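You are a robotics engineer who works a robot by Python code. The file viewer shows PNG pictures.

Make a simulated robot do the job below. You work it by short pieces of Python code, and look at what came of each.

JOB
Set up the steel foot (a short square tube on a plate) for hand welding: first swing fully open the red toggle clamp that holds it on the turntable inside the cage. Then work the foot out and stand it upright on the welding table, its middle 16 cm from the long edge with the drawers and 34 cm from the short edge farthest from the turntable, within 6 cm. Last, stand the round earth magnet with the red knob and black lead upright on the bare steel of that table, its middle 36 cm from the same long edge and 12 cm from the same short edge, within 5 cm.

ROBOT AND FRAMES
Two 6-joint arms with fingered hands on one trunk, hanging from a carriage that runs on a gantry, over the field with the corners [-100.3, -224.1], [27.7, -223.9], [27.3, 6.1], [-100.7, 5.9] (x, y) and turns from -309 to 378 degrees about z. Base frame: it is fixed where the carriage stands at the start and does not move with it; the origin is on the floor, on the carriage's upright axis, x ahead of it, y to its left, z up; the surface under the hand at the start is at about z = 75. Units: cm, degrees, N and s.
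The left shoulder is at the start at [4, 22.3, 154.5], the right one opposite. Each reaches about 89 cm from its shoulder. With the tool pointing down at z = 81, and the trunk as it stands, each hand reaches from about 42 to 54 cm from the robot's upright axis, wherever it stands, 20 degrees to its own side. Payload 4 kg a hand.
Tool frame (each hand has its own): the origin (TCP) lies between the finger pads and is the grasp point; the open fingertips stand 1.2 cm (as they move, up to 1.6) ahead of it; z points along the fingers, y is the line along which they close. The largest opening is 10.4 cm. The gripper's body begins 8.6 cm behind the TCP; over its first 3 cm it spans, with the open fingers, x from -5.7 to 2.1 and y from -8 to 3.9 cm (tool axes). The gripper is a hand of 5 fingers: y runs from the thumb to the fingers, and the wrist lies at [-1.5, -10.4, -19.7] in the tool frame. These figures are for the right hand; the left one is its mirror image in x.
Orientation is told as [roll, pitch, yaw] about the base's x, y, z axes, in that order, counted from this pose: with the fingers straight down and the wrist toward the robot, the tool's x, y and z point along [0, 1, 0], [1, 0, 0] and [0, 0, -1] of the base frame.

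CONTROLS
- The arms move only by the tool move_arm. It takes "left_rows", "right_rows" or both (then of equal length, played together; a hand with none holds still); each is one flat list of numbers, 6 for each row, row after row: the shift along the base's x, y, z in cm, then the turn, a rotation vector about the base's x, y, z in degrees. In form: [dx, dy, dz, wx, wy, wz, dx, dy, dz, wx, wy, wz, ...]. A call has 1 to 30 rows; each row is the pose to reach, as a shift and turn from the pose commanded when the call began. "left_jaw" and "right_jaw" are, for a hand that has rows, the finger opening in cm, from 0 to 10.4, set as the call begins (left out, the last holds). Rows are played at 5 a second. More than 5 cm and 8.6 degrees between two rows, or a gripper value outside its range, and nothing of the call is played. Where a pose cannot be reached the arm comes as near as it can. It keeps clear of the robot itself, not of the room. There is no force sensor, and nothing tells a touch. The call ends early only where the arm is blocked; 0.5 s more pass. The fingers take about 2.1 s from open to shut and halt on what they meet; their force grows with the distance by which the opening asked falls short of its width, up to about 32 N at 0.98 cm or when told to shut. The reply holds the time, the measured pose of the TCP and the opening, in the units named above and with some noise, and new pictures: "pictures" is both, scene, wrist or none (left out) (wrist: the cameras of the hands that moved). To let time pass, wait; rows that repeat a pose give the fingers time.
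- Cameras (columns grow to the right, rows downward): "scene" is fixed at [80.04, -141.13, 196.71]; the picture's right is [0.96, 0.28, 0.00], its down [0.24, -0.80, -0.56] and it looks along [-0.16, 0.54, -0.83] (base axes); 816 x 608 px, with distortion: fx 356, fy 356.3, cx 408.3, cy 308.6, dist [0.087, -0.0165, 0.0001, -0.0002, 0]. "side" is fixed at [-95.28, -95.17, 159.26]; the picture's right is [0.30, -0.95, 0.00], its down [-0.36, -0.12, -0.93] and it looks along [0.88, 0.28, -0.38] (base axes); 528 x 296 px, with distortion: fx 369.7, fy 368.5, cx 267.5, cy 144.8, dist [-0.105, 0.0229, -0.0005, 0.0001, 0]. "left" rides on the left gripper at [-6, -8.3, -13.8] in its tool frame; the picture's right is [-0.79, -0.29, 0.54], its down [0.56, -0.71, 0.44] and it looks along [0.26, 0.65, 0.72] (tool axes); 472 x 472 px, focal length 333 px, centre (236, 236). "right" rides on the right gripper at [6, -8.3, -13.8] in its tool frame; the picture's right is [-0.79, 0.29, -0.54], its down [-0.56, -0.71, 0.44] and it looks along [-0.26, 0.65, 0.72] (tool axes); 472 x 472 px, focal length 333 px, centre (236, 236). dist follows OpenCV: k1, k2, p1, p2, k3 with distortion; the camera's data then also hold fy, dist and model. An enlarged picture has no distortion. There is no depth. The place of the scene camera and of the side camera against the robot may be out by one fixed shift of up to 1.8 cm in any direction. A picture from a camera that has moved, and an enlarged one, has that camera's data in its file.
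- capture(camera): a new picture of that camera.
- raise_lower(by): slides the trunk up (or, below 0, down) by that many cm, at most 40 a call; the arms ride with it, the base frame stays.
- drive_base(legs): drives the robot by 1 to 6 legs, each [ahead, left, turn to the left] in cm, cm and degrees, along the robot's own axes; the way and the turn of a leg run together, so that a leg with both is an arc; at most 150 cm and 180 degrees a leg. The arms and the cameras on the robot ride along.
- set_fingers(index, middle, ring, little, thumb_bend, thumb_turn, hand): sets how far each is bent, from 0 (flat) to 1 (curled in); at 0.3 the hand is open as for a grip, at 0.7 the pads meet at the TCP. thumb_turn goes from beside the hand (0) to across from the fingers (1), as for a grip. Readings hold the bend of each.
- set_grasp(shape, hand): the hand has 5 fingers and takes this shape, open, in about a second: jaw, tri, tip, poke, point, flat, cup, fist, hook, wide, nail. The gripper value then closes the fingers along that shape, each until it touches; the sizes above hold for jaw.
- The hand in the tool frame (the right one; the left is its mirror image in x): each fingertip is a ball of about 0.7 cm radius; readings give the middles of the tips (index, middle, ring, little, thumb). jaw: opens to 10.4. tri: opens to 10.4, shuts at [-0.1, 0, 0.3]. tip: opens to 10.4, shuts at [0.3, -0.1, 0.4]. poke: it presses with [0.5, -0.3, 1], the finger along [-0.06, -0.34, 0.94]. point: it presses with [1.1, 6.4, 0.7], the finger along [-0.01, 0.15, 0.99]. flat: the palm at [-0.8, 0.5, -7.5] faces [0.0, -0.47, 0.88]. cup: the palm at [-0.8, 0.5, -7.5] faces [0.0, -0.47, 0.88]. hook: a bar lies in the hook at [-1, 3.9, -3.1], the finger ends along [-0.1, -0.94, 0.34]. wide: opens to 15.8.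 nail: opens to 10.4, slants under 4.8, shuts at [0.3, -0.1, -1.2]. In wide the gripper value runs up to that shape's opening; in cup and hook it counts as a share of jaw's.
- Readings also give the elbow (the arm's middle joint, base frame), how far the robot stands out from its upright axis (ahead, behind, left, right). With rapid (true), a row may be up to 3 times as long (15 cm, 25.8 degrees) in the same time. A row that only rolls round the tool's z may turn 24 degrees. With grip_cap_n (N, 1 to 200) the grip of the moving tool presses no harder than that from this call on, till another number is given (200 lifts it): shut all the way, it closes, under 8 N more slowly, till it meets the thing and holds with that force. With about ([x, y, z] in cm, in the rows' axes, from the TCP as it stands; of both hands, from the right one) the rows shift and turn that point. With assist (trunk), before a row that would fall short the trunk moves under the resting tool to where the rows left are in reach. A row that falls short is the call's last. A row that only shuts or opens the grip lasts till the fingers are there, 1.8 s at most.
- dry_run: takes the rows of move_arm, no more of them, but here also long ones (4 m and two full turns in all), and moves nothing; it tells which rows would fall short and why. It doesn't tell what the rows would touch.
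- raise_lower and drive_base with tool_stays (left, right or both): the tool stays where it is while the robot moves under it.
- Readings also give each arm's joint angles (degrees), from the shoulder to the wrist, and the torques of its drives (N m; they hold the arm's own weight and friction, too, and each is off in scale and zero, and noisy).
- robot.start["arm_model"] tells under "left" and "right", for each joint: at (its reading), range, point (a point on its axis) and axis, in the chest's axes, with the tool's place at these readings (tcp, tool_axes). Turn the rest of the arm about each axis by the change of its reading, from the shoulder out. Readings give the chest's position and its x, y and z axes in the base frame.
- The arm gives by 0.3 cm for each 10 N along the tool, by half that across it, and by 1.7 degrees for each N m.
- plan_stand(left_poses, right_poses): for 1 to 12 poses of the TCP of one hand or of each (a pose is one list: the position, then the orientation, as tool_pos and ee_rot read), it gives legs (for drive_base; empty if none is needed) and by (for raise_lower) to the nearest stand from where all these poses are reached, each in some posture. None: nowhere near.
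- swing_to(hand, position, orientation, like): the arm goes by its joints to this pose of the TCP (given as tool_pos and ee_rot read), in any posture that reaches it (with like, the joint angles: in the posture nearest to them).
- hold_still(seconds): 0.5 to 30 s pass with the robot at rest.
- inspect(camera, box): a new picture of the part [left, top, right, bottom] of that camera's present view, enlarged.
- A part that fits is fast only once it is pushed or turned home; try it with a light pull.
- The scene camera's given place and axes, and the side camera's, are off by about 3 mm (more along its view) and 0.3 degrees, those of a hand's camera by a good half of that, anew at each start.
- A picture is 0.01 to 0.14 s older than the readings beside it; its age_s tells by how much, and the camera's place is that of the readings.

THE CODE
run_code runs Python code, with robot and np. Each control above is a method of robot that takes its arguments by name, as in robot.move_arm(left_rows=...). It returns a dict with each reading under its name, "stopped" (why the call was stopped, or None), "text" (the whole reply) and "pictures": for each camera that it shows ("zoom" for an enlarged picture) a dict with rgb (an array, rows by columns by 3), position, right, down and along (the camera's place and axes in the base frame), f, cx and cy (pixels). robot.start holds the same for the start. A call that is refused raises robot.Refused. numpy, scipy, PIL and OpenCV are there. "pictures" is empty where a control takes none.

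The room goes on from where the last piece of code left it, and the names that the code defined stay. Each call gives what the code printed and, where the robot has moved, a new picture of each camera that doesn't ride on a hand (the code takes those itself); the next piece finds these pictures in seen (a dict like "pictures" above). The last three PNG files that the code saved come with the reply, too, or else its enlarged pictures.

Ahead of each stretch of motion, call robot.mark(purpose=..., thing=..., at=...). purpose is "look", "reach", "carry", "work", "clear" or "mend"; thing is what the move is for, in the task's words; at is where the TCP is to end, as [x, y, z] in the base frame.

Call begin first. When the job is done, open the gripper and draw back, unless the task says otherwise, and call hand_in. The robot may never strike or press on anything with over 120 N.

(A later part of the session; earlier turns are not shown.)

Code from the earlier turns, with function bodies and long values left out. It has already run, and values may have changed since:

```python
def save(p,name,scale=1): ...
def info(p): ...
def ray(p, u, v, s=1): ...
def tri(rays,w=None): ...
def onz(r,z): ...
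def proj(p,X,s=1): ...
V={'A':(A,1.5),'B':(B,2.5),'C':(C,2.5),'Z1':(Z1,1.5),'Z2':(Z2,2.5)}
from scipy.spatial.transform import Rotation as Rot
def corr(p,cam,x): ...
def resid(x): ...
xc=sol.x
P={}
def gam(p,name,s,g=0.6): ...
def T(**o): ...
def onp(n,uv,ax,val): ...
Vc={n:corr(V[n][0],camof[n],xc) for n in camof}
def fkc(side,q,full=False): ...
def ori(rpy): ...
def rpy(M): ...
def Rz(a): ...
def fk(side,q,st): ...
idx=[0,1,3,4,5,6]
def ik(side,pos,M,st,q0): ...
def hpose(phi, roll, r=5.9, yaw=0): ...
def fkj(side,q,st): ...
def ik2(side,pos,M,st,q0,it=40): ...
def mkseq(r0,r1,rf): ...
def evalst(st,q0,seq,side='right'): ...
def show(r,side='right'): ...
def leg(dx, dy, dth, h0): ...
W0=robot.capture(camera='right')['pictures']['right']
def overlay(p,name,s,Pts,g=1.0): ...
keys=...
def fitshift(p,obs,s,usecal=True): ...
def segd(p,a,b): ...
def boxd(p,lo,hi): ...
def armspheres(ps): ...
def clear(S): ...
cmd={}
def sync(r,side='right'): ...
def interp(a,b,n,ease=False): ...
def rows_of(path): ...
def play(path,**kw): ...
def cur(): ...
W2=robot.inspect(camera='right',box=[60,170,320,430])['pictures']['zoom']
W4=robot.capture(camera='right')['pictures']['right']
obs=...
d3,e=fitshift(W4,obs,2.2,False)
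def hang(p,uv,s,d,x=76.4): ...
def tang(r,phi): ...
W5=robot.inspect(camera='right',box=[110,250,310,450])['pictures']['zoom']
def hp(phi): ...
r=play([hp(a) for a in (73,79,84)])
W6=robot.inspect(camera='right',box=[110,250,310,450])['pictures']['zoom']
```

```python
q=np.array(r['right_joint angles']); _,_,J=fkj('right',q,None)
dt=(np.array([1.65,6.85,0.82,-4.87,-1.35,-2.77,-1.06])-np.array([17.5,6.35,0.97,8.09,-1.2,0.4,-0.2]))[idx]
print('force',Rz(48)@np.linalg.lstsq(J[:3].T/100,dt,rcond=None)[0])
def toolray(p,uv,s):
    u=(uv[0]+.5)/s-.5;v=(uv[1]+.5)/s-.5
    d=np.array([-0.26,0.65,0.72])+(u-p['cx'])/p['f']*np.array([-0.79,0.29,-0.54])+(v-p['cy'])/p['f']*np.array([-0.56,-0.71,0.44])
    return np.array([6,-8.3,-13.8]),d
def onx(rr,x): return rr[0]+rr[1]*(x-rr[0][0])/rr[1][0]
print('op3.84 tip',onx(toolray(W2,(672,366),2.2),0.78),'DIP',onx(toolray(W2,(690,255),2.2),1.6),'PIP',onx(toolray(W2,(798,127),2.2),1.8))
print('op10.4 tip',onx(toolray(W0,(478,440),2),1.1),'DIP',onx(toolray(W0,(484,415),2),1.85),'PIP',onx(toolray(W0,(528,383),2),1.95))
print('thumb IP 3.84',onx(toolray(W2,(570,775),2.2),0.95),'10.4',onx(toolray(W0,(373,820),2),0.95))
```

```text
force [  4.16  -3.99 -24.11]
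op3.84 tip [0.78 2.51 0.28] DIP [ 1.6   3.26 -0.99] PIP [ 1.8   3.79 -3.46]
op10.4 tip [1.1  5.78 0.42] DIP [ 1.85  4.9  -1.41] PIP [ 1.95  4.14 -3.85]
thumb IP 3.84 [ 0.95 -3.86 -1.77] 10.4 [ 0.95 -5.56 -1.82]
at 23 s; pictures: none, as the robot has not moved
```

```python
Mf=ori([80,0,0]); dd=np.array([0.2,0.08,0.2])
GF=np.array([78.72,41.1,84.8])+dd
c0=cur()
def spline(wps,n,ease=True):
    from scipy.interpolate import PchipInterpolator,CubicSpline
    ps=np.array([w[0] for w in wps]); rv=np.array([Rot.from_matrix(w[1]@wps[0][1].T).as_rotvec() for w in wps])
    seg=np.maximum(np.linalg.norm(np.diff(ps,axis=0),axis=1),np.degrees(np.linalg.norm(np.diff(rv,axis=0),axis=1))*0.55)
    s=np.r_[0,np.cumsum(seg)]; s/=s[-1]
    f=PchipInterpolator(s,np.c_[ps,rv]); out=[]
    for i in range(1,n+1):
        t=i/n
        if ease=='out': t=1-(1-t)**1.5
        elif ease=='in': t=t**1.4
        elif ease: t=0.45*t+0.55*t*t*(3-2*t)
        v=f(t); out.append((v[:3],Rot.from_rotvec(v[3:]).as_matrix()@wps[0][1]))
    return out
path=[c0,c0]+spline([c0,(np.array([76.8,32.4,88.2]),ori([75,0,0])),(np.array([78.3,33.4,85.6]),ori([79,0,0])),(np.array([GF[0],36.3,GF[2]]),Mf)],8)
q=np.array(r['right_joint angles']);st=[8.05,3.1,48,118.4]
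for p,M in path+[(GF,Mf)]:
    q,e,m,sv=ik2('right',p,M,st,q); print(p,q,round(sv,1),clear(armspheres(fk('right',q,st)[2])))
robot.mark(purpose='reach',thing='steel foot',at=[float(v) for v in GF])
r=play(path,right_jaw=5.7); print(r['right_fingertips'])
W7=robot.capture(camera='right')['pictures']['right']; overlay(W7,'r.png',2.4,{k:P[k]+dd for k in keys[2:]},0.8)
E=robot.inspect(camera='scene',box=[475,120,540,185])['pictures']['zoom']; save(E,'z1.png',1.3)
```

```text
[76.55 32.47 90.53] [ 16.64  12.97   0.    95.68  16.5  -37.8   74.91] 10.5 (np.float64(5.138235107611772), 'torch')
[76.55 32.47 90.53] [ 16.64  12.97   0.    95.68  16.5  -37.8   74.91] 10.5 (np.float64(5.138235107611772), 'torch')
[76.58 32.43 89.87] [ 15.99  12.98   0.    94.63  17.47 -35.06  74.77] 9.9 (np.float64(4.894760147617383), 'torch')
[76.68 32.4  88.92] [ 15.32  12.97   0.    92.87  19.14 -31.25  74.16] 9.0 (np.float64(4.606690151247111), 'torch')
[76.92 32.43 87.8 ] [ 14.97  12.95   0.    90.44  21.65 -27.1   72.73] 7.9 (np.float64(4.3360674376770625), 'torch')
[77.64 32.8  86.47] [ 15.85  12.89   0.    86.32  26.08 -22.65  69.24] 6.6 (np.float64(4.152395023613408), 'torch')
[78.31 33.41 85.59] [ 17.32  12.65   0.    82.69  30.26 -19.89  65.4 ] 5.7 (np.float64(3.870049252044388), 'torch')
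[78.64 34.33 85.23] [ 18.9   11.89   0.    80.07  32.21 -18.66  62.92] 5.3 (np.float64(3.788969523735779), 'torch')
[78.84 35.44 85.04] [ 20.61  10.87   0.    77.64  33.12 -17.87  61.07] 5.0 (np.float64(3.8960773785302925), 'torch')
[78.92 36.3  85.  ] [ 21.85  10.05   0.    76.01  33.14 -17.5   60.22] 4.9 (np.float64(4.105550487434647), 'torch')
[78.92 41.18 85.  ] [ 28.58   5.45   0.    66.85  31.28 -15.07  57.31] 4.2 (np.float64(6.418657012342893), 'torch')
stopped None t 26.9 pos [78.76, 36.21, 85.1] rot [79.9, 0.2, 0.0] open 5.57
 q [21.9, 9.9, 0.0, 76.2, 32.8, -17.8, 60.5] tq [20.85, 4.67, 0.84, 11.25, -0.85, 0.87, -0.11] elbow [41.84, -1.7, 88.15] base [8.23, 3.21, 48.2] chest [8.05, 3.07, 118.39]
 err [-0.16 -0.09  0.1 ] [-0.1  0.2  0. ]
[[0.79, 3.46, 0.39], [-0.97, 3.45, 0.4], [-2.89, 3.51, -0.02], [-5.06, 3.5, -1.17], [0.01, -3.74, 0.3]]
at 27 s; pictures: scene, side, r.png, z1.png
```

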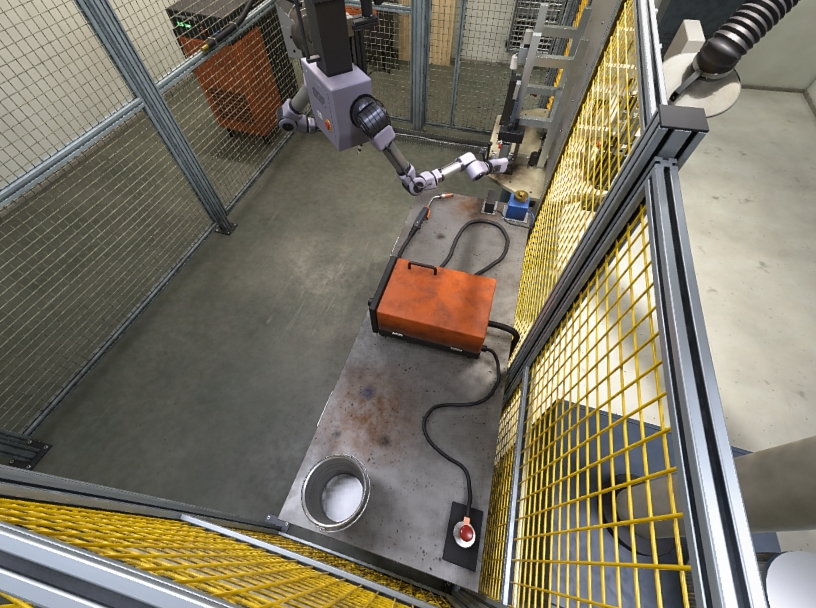

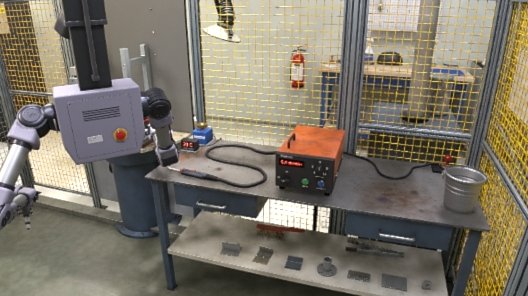

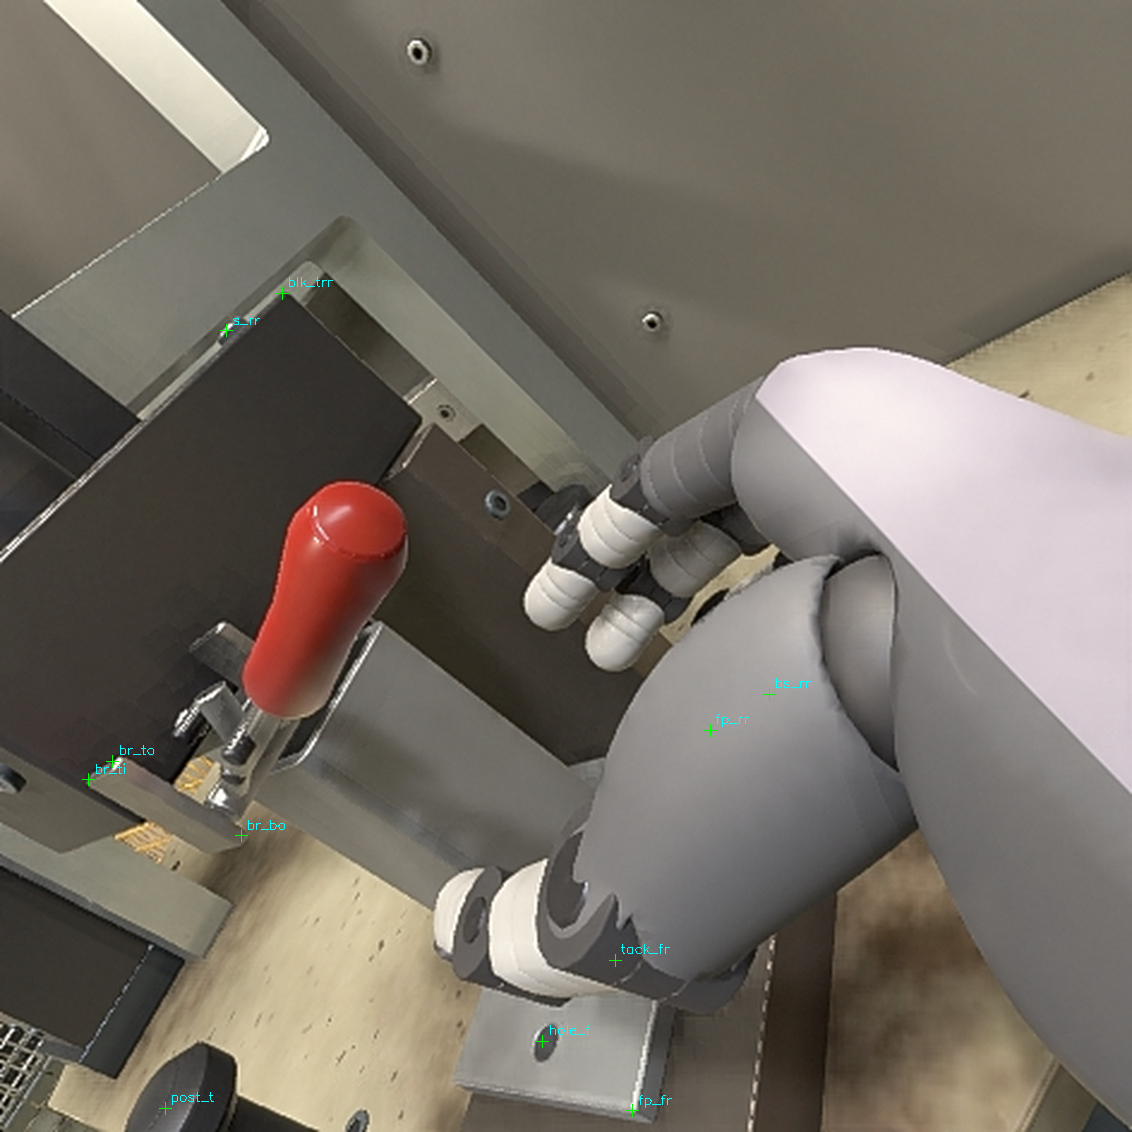

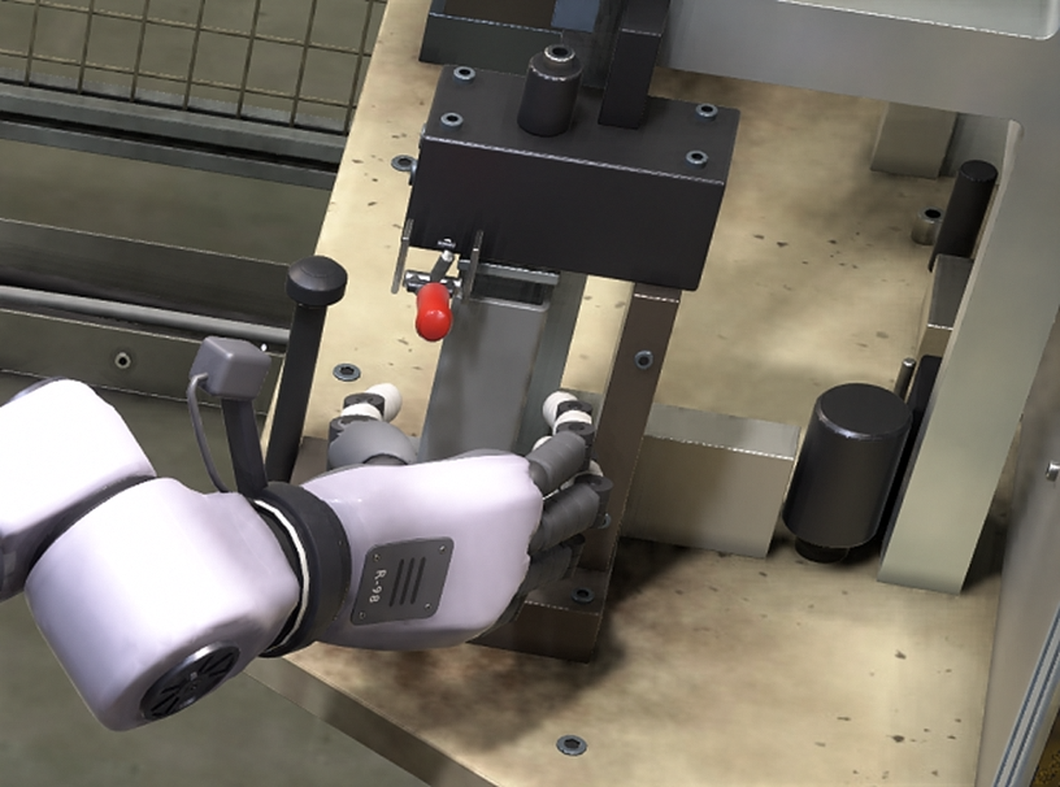

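```python
obs={'blk_trr':(285,293),'blk_brr':(421,417),'br_ti':(90,781),'br_to':(119,761),'br_bo':(243,835),'hole_f':(545,1042),'fp_fr':(637,1110),'fp_fl':(455,1082),'blk_bfl':(62,852)}
d4,e=fitshift(W7,obs,2.4,False);print(d4,e)
print(hang(W7,(358,517),2.4,d4))
E2=robot.inspect(camera='scene',box=[492,133,518,152])['pictures']['zoom']; gam(E2,'z1.png',1.5,0.7)
V['E']=(E,1.3);Vc['E']=corr(E,'scene',xc)
print(onp('E',(556,275),1,39.46),onp('E',(555,283),1,39.46),onp('E',(545,308),1,39.5))
X=onp('E',(433,325),0,76.4)-[76,38.1,89.4];print(X,np.degrees(np.arctan2(-X[1],X[2])),np.hypot(X[1],X[2]))
o,dv=ray(W7,358,517,2.4); print(tri([(o-d4,dv),ray(Vc['E'],433,325,1.3)]))
W8=robot.inspect(camera='right',box=[30,230,190,390])['pictures']['zoom']; gam(W8,'r.png',2.2,0.6)
```

```text
[0.22 0.02 0.15] 1.3773899514220729
(array([ 0.4 , -6.6 ,  2.24]), np.float64(71.24311935070733), np.float64(6.971834605797684))
[80.68 39.46 89.84] [80.71 39.46 89.49] [80.56 39.5  88.33]
[ 0.4  -6.58  2.25] 71.14375168207322 6.9491174129469
(array([76.4 , 31.51, 91.65]), [array([-0.  ,  0.  ,  0.01]), array([ 0.  , -0.  , -0.01])])
at 27 s; pictures: z1.png, r.png
```

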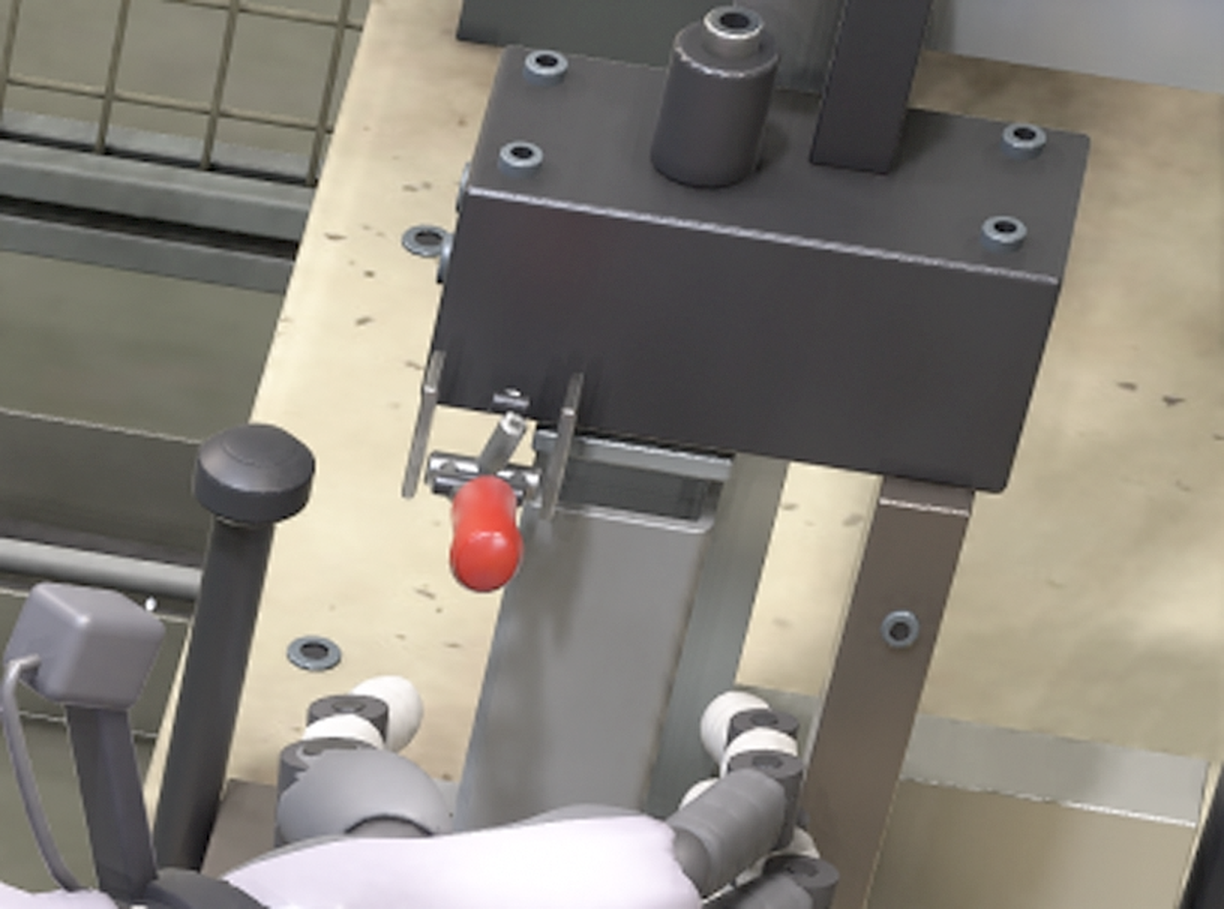

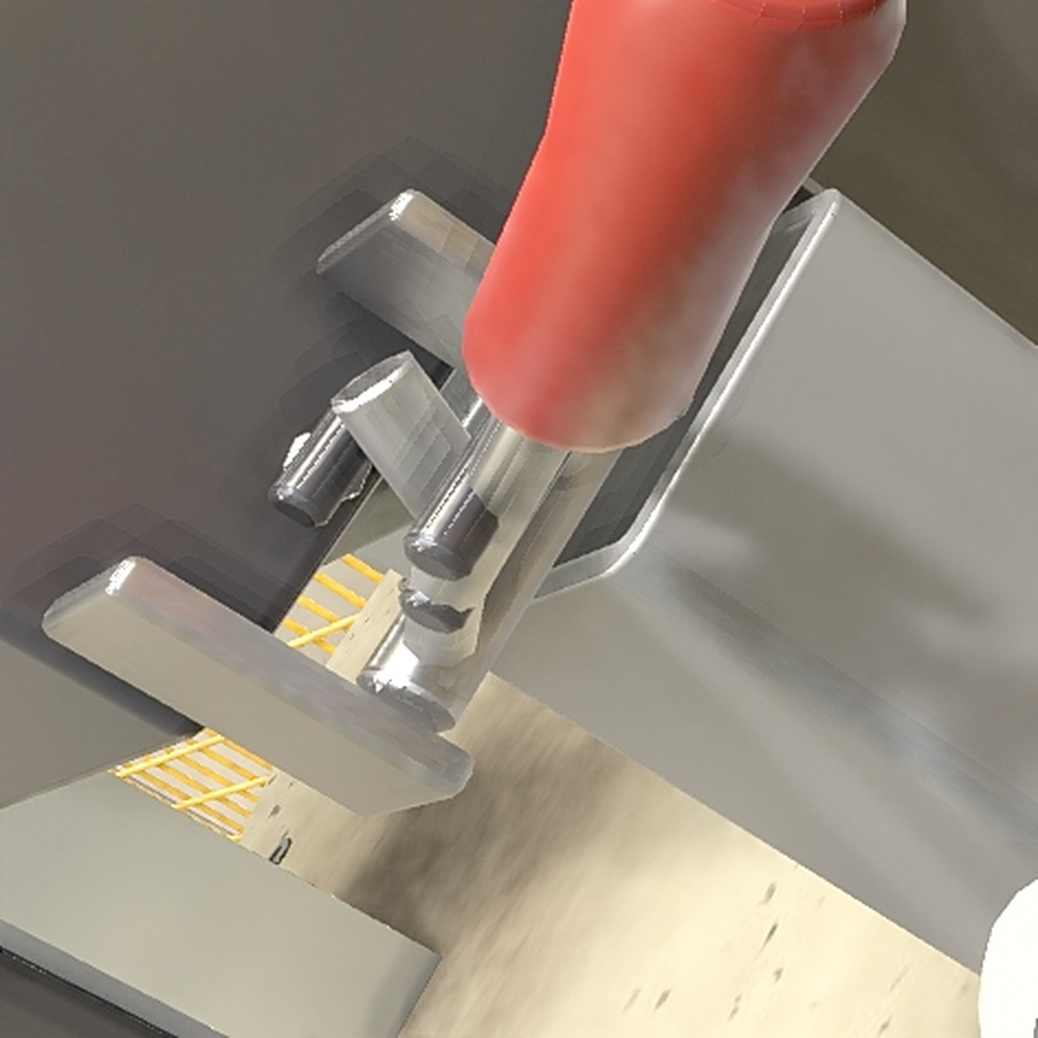

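```python
GF=np.array([79.0,41.22,84.9])
r=play(interp(cur(),(GF,Mf),5,True)); print(r['right_fingertips'])
e=np.array(r['right_tool_pos'])-cmd['p']
if np.linalg.norm(e)<0.4 and not r['stopped']:
    r=play([cur()],right_jaw=0); print(r['right_fingertips'],r['right_bend'])
W9=robot.capture(camera='right')['pictures']['right']; gam(W9,'r.png',2.4,0.8)
E=robot.inspect(camera='scene',box=[475,120,540,185])['pictures']['zoom']; save(E,'z1.png',1.3)
```

```text
stopped None t 28.4 pos [78.63, 40.55, 84.48] rot [79.7, 0.2, -0.9] open 5.42
 q [28.3, 5.0, 0.0, 66.5, 28.2, -14.3, 59.9] tq [28.57, 3.21, 0.91, 11.16, -0.84, 1.06, -0.11] elbow [42.12, 2.8, 89.5] base [8.21, 3.2, 48.2] chest [7.84, 2.97, 118.33]
 err [-0.37 -0.67 -0.42] [-0.3  0.2 -0.9]
[[0.79, 3.46, 0.39], [-0.98, 3.02, 0.35], [-2.89, 3.51, -0.02], [-5.06, 3.5, -1.17], [0.01, -3.74, 0.3]]
at 28 s; pictures: scene, side, r.png, z1.png
```

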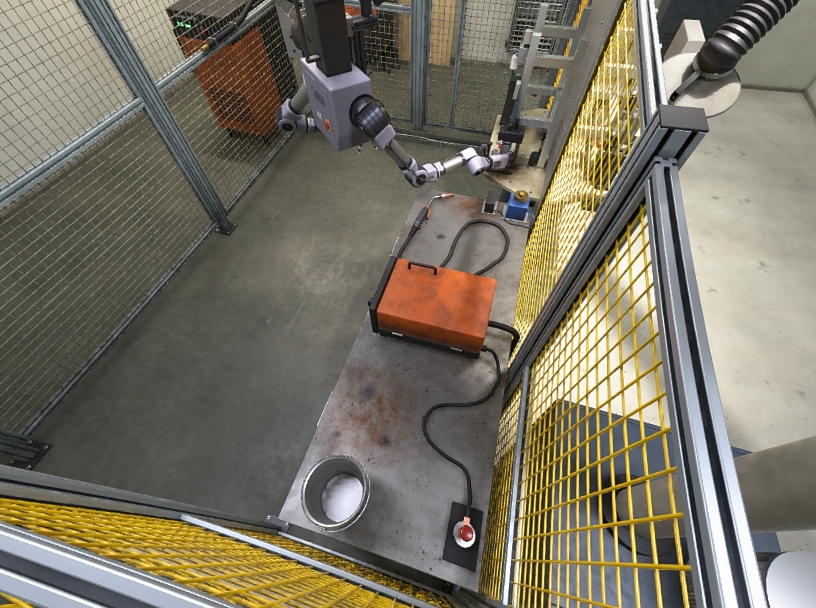

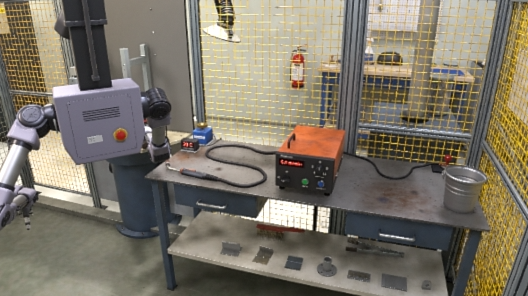

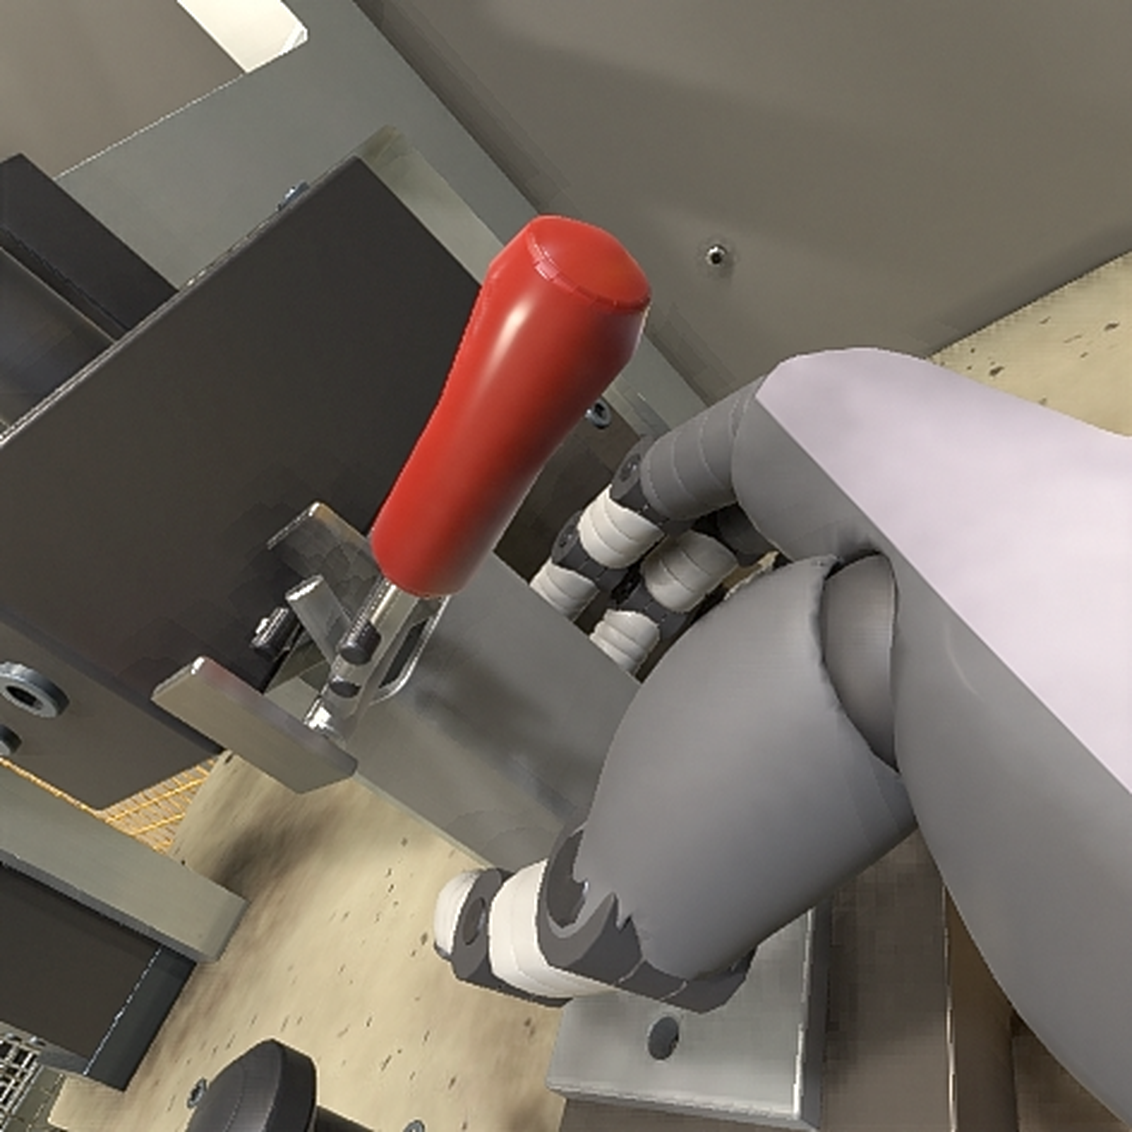

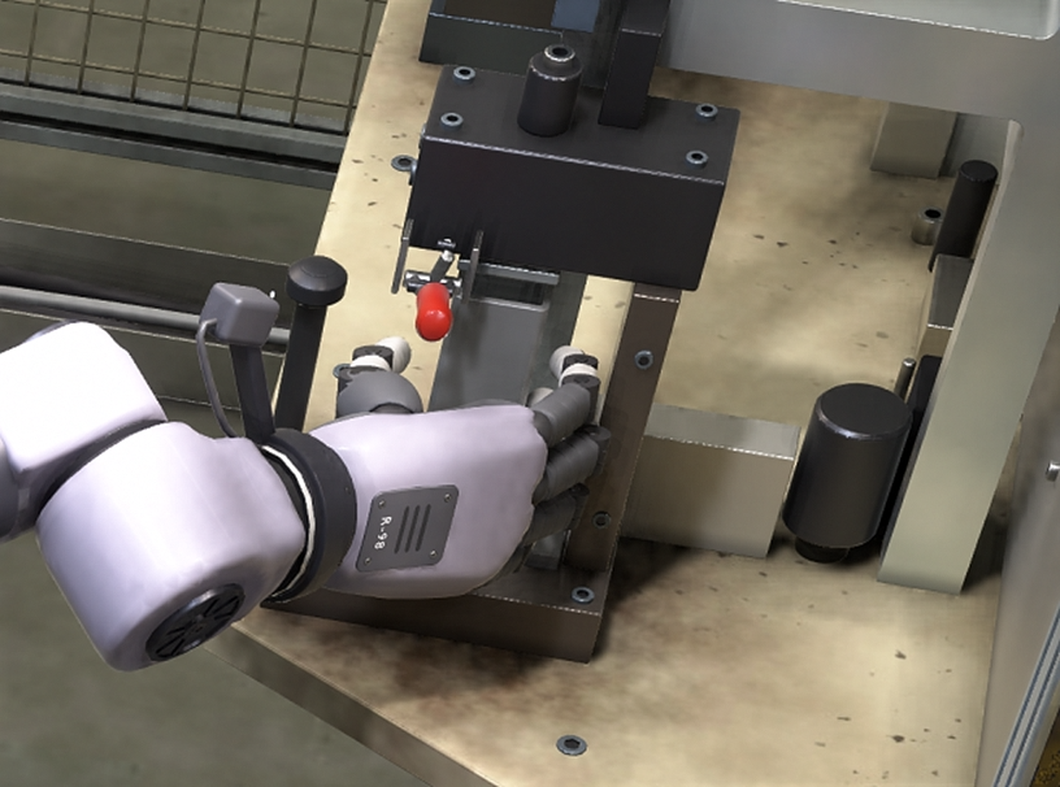

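```python
GF=np.array([78.88,40.8,84.85])
r=play([(GF,Mf)]*4,right_jaw=0); print(r['right_fingertips'],r['right_bend'])
W9=robot.capture(camera='right')['pictures']['right']; gam(W9,'r.png',2.4,0.8)
E=robot.inspect(camera='scene',box=[475,120,540,185])['pictures']['zoom']; save(E,'z1.png',1.3)
```

```text
stopped None t 30.3 pos [78.95, 40.65, 84.72] rot [80.0, 0.1, 0.0] open 2.86
 q [28.0, 5.7, 0.0, 67.6, 31.6, -15.4, 57.4] tq [26.39, 3.91, 0.9, 13.89, -0.78, 1.26, -0.08] elbow [42.26, 2.78, 89.21] base [8.23, 3.21, 48.2] chest [8.01, 2.97, 118.27]
 err [ 0.07 -0.15 -0.13] [-0.   0.1 -0. ]
[[0.75, 2.44, 0.37], [-0.97, 2.53, 0.46], [-2.82, 2.6, -0.08], [-4.76, 1.88, -1.15], [-0.21, -2.43, 0.28]] [0.56, 0.56, 0.56, 0.61, 0.57, 1.0]
at 30 s; pictures: scene, side, r.png, z1.png
```

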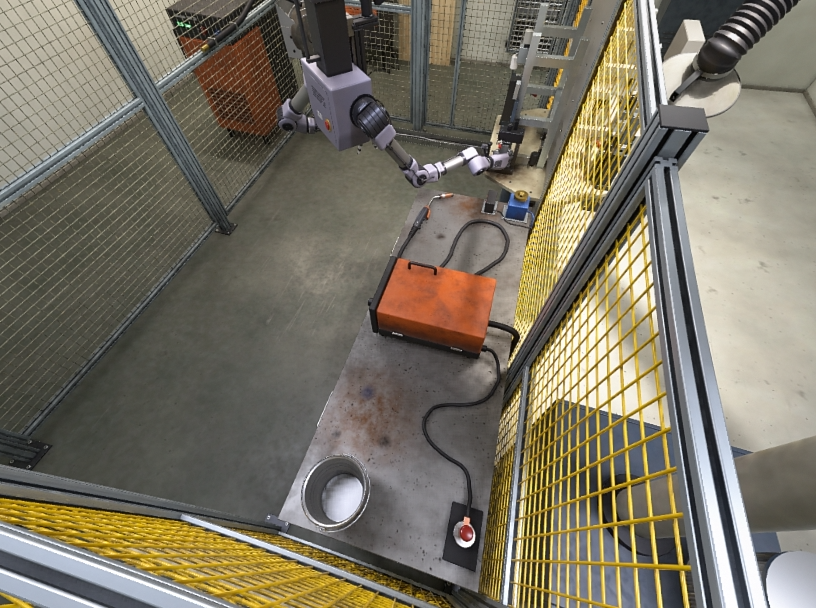

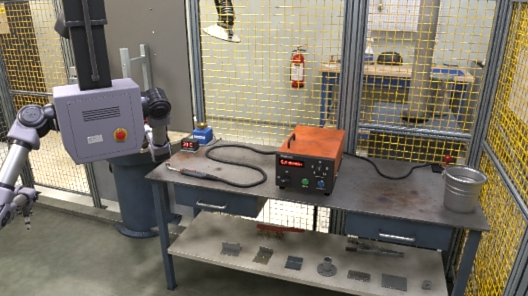

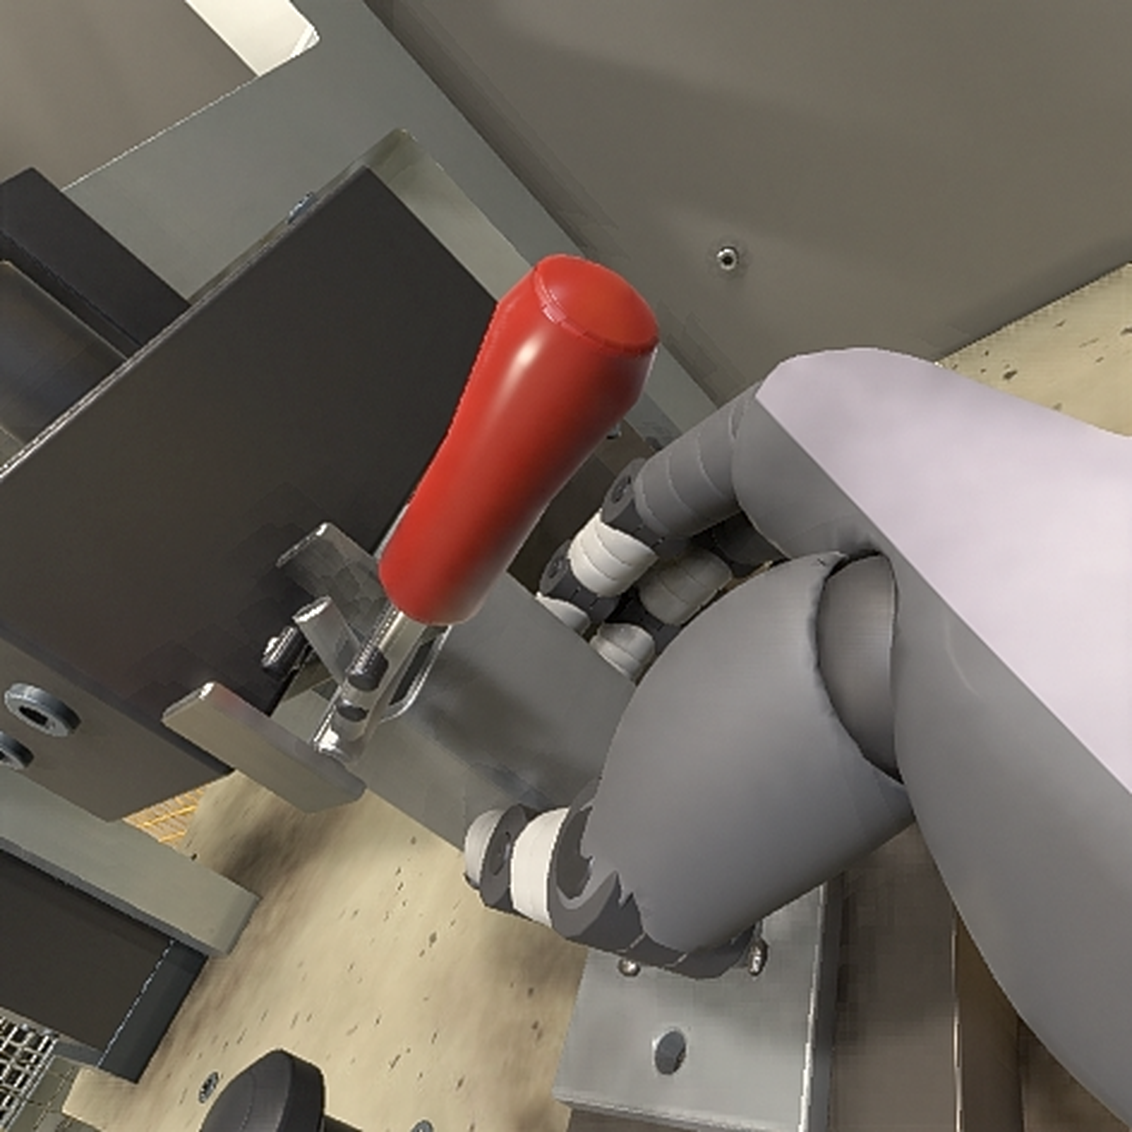

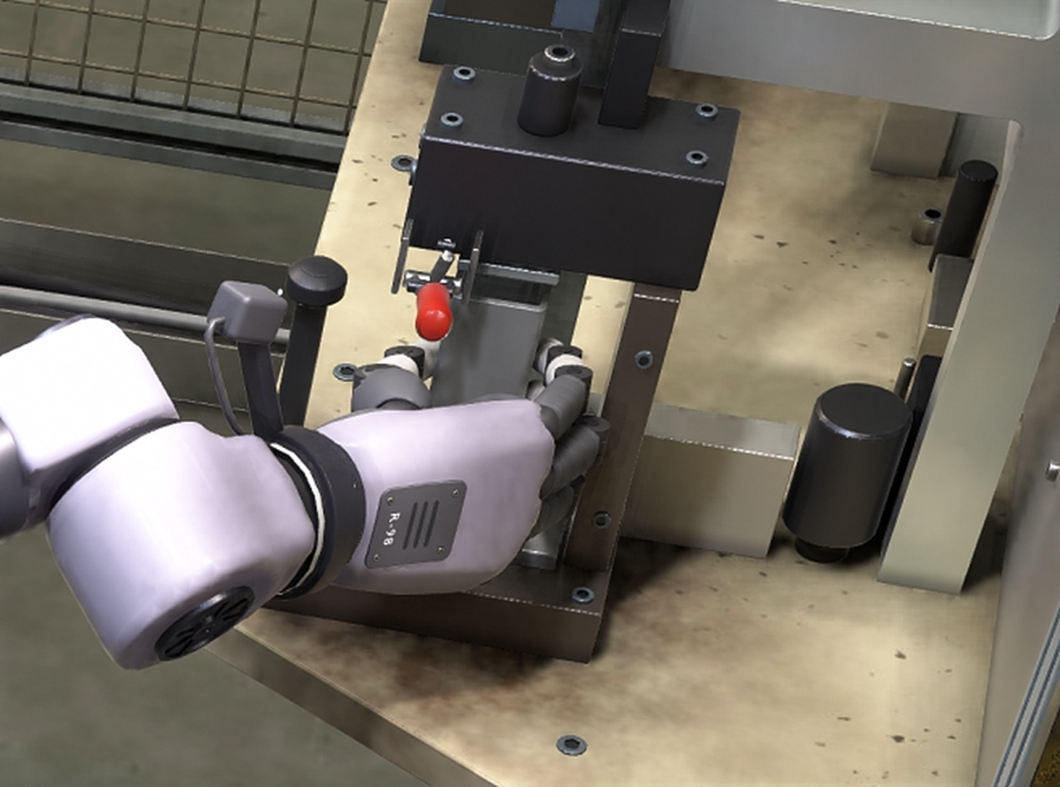

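```python
robot.mark(purpose='work',thing='steel foot',at=[78.3,26.0,85.4])
r=play([(GF+np.array(d),Mf) for d in ([-0.05,-0.1,0.25],[-0.1,-0.4,0.45],[-0.15,-0.95,0.5],[-0.2,-1.6,0.5])]); print(r['right_fingertips'],r['right_bend'])
W10=robot.capture(camera='right')['pictures']['right']; gam(W10,'r.png',2.4,0.8)
E=robot.inspect(camera='scene',box=[475,120,540,185])['pictures']['zoom']; save(E,'z1.png',1.3)
```

```text
stopped None t 31.7 pos [78.62, 39.21, 85.41] rot [79.7, 0.1, 0.0] open 2.81
 q [25.6, 7.0, 0.0, 71.9, 29.8, -17.2, 60.4] tq [30.62, 3.08, 0.85, 17.24, -0.67, 2.24, 0.22] elbow [42.19, 1.24, 88.85] base [8.23, 3.21, 48.2] chest [7.98, 2.94, 118.28]
 err [-0.06  0.01  0.06] [-0.3  0.1  0. ]
[[0.75, 2.44, 0.37], [-0.97, 2.53, 0.46], [-2.82, 2.6, -0.08], [-4.76, 1.88, -1.15], [-0.22, -2.4, 0.37]] [0.56, 0.56, 0.56, 0.61, 0.57, 1.0]
at 32 s; pictures: scene, side, r.png, z1.png
```

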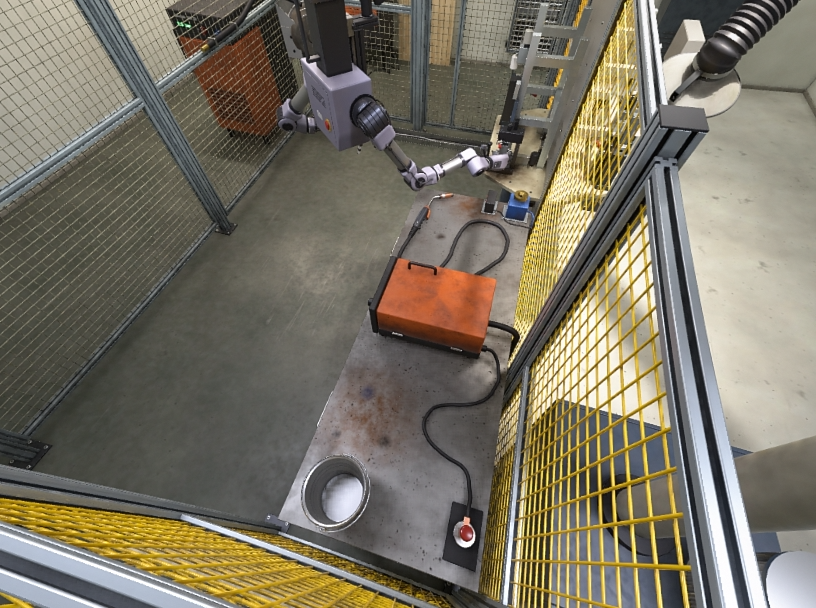

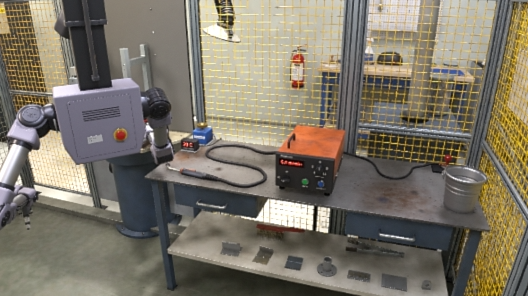

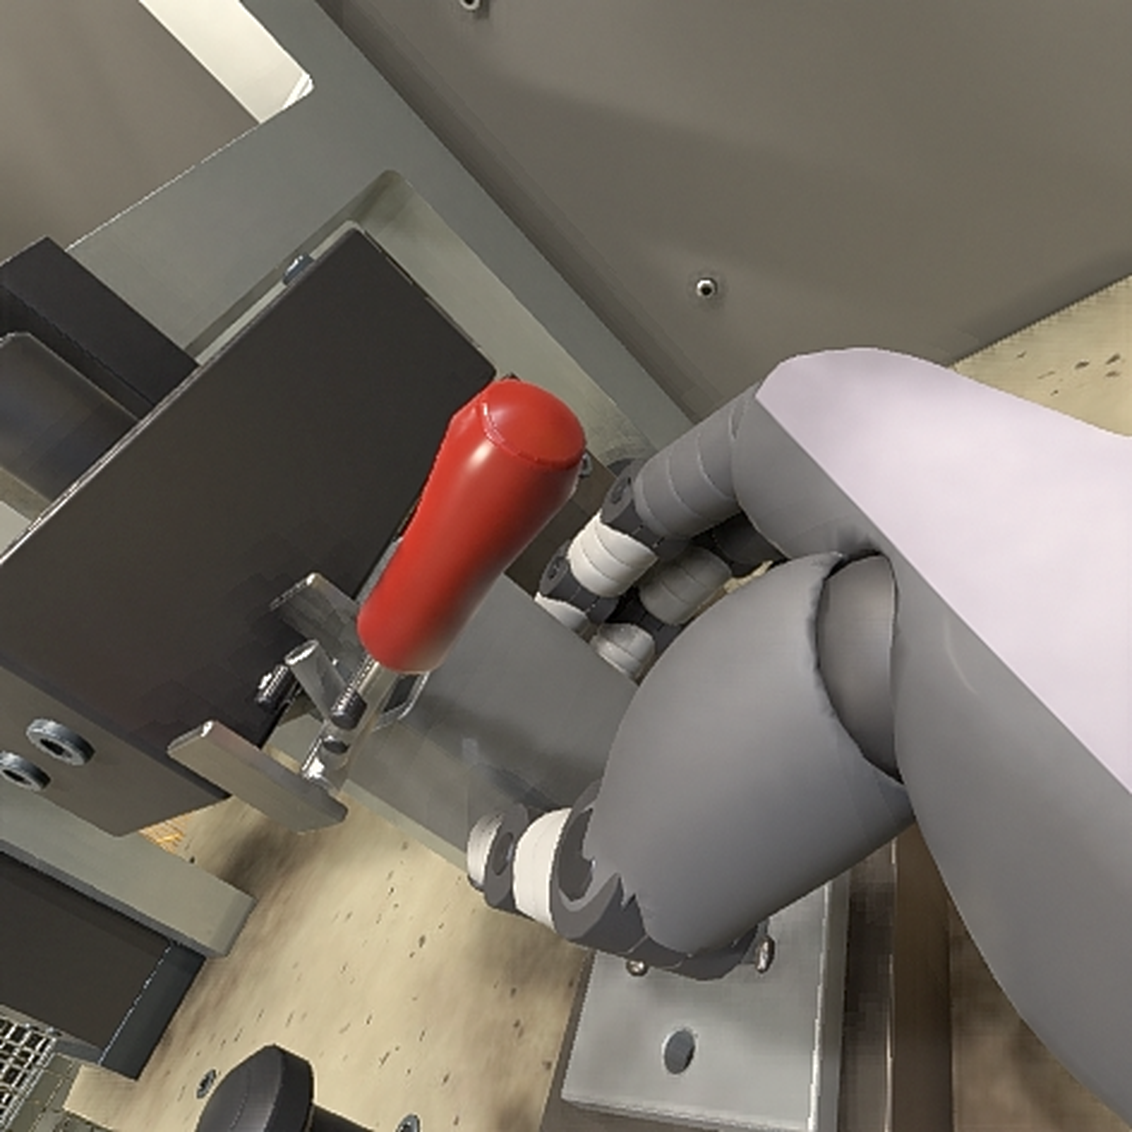

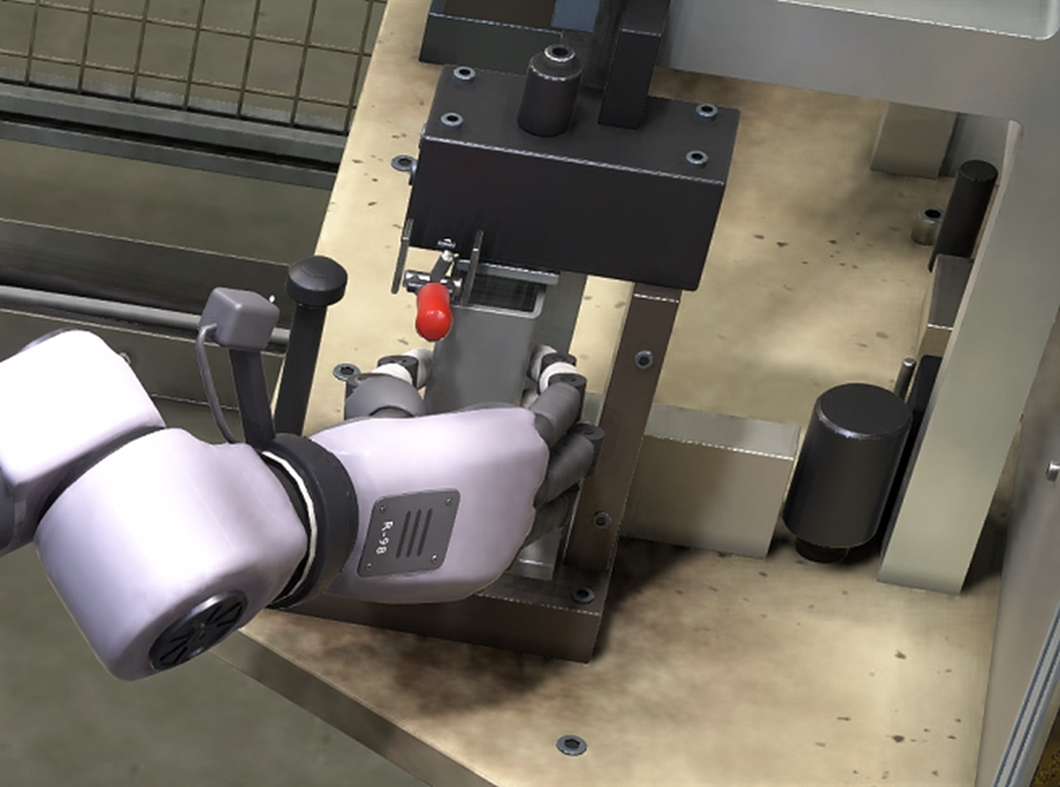

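```python
M1=robot.inspect(camera='scene',box=[430,490,500,580])['pictures']['zoom']; gam(M1,'z1.png',1.5,0.8)
M2=robot.inspect(camera='side',box=[425,145,470,180])['pictures']['zoom']; gam(M2,'z2.png',2.5,0.8)
```

```text
at 32 s; pictures: z1.png, z2.png
```

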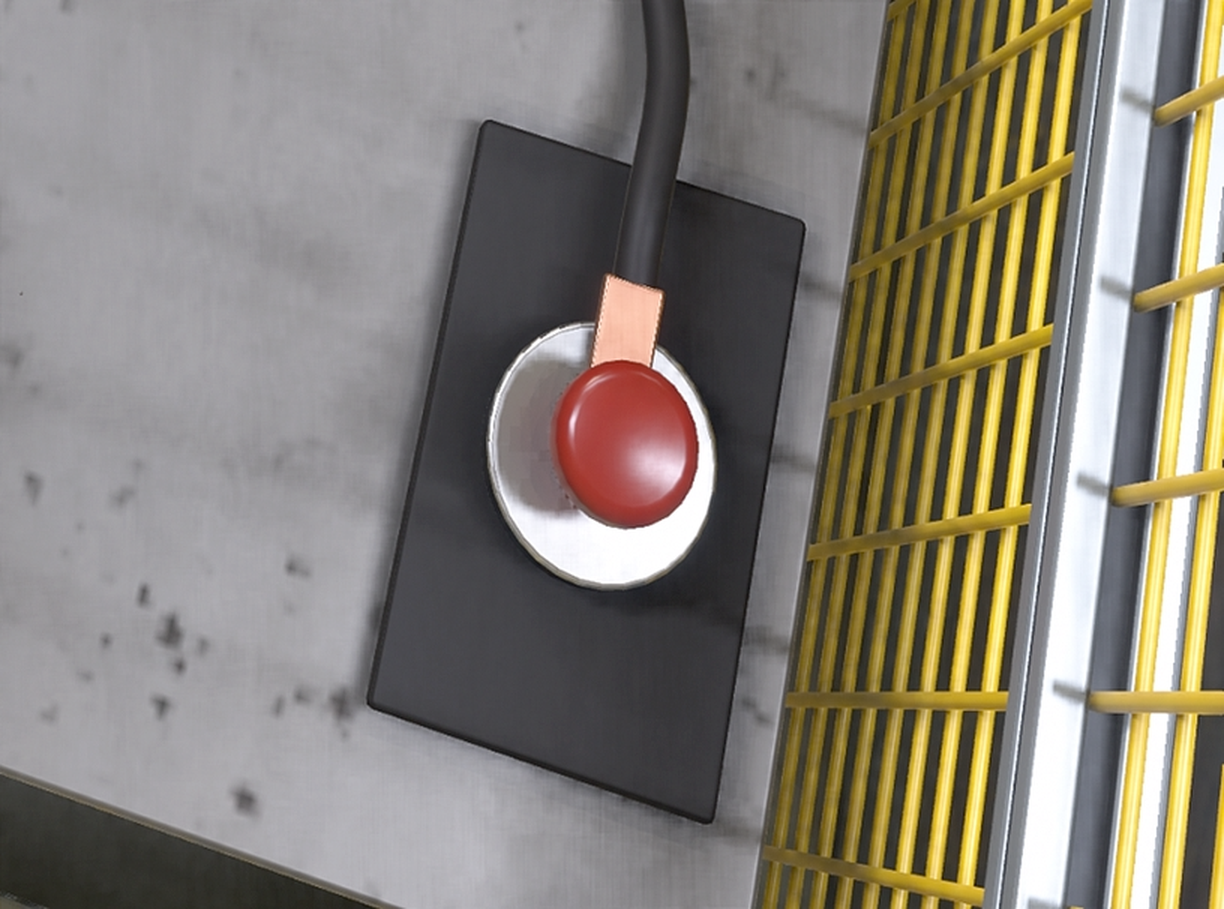

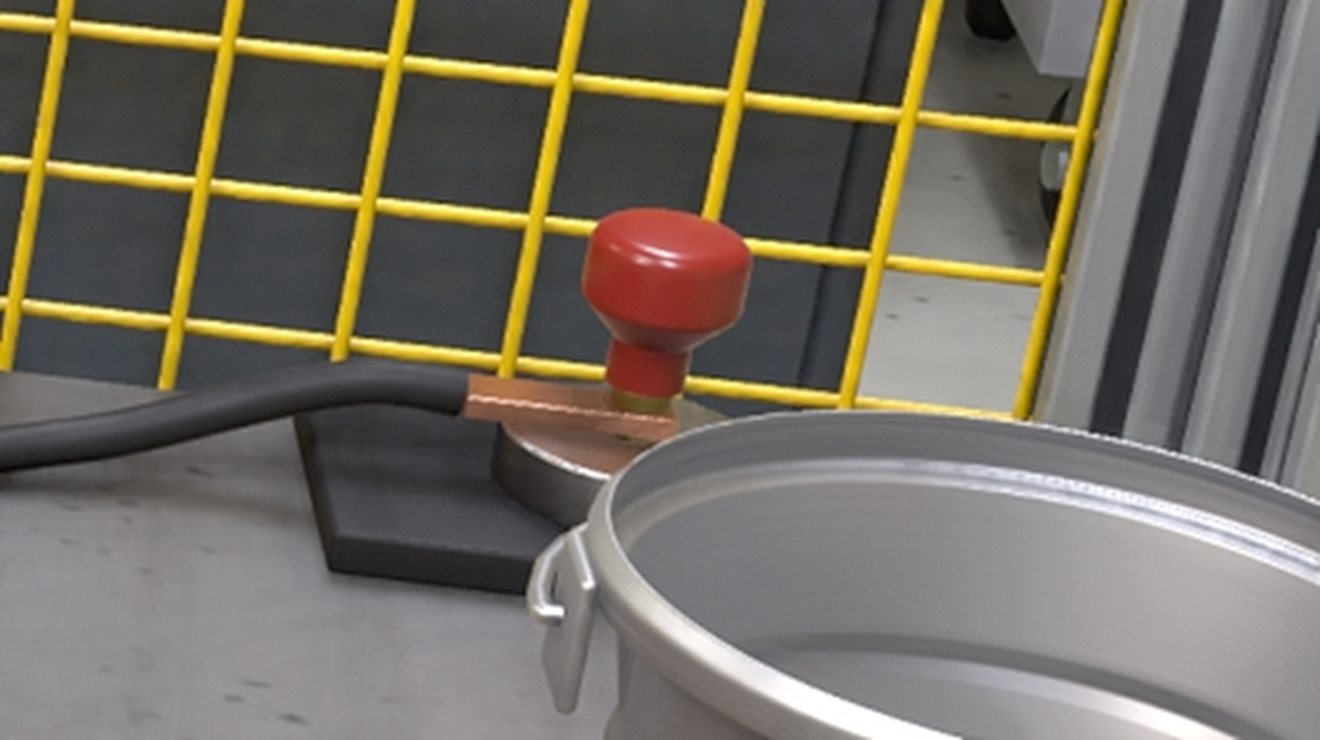

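```python
V.update({'M1':(M1,1.5),'M2':(M2,2.5)}); Vc['M1']=corr(M1,'scene',xc);Vc['M2']=corr(M2,'side',xc)
kt=T(M1=(629,443),M2=(670,228));print('knob top',kt)
print('mat top corner',T(M1=(485,121),M2=(333,541)),'bottom',onp('M2',(330,571),0,88.9))
print('lug',T(M1=(608,275),M2=(467,396)))
for uv in((585,270),(752,280),(597,232),(582,288),(608,342),(692,350),(606,385),(492,465),(500,428),(668,285),(665,327)): print(uv,onp('M2',uv,0,93.45))
print([onp('M1',uv,2,82.5) for uv in((554,440),(698,447),(626,360),(628,528))])
print([onp('M1',uv,2,77.7) for uv in((487,445),(717,470),(595,322),(610,590))])
print('rail',onp('M1',(1010,880),2,91),onp('M1',(1093,10),2,91))
print('cable',[np.round(onp('SC',uv,2,75.8),1) for uv in((972,698),(995,730),(985,785),(940,808),(870,815),(848,850),(880,905),(930,940),(940,1000))])
```

```text
knob top (array([  93.37, -131.24,   83.65]), array([0.02, 0.02]))
mat top corner (array([  88.93, -124.38,   76.24]), array([0.07, 0.07])) bottom [  88.9  -124.52   75.43]
lug (array([  92.62, -127.35,   78.92]), array([0.07, 0.07]))
(585, 270) [  93.45 -129.61   82.26]
(752, 280) [  93.45 -133.3    82.5 ]
(597, 232) [  93.45 -129.71   83.29]
(582, 288) [  93.45 -129.63   81.78]
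(608, 342) [  93.45 -130.45   80.44]
(692, 350) [  93.45 -132.32   80.49]
(606, 385) [  93.45 -130.6    79.29]
(492, 465) [  93.45 -128.44   76.79]
(500, 428) [  93.45 -128.45   77.81]
(668, 285) [  93.45 -131.5    82.12]
(665, 327) [  93.45 -131.63   81.01]
[array([  91.7 , -131.59,   82.5 ]), array([  95.17, -130.72,   82.5 ]), array([  93.08, -129.39,   82.5 ]), array([  93.83, -132.9 ,   82.5 ])]
[array([  90.52, -131.82,   77.7 ]), array([  96.36, -130.68,   77.7 ]), array([  92.66, -128.31,   77.7 ]), array([  94.22, -134.03,   77.7 ])]
rail [ 102.14 -137.5    91.  ] [ 101.59 -119.75   91.  ]
cable [array([ 90.4, -72.1,  75.8]), array([ 95.4, -77.4,  75.8]), array([ 95.2, -88.2,  75.8]), array([ 88.5, -94.5,  75.8]), array([ 77.4, -99.1,  75.8]), array([  75.3, -105.7,   75.8]), array([  82.3, -112.5,   75.8]), array([  90.8, -115.1,   75.8]), array([  93.6, -122.5,   75.8])]
at 32 s; pictures: none, as the robot has not moved
```

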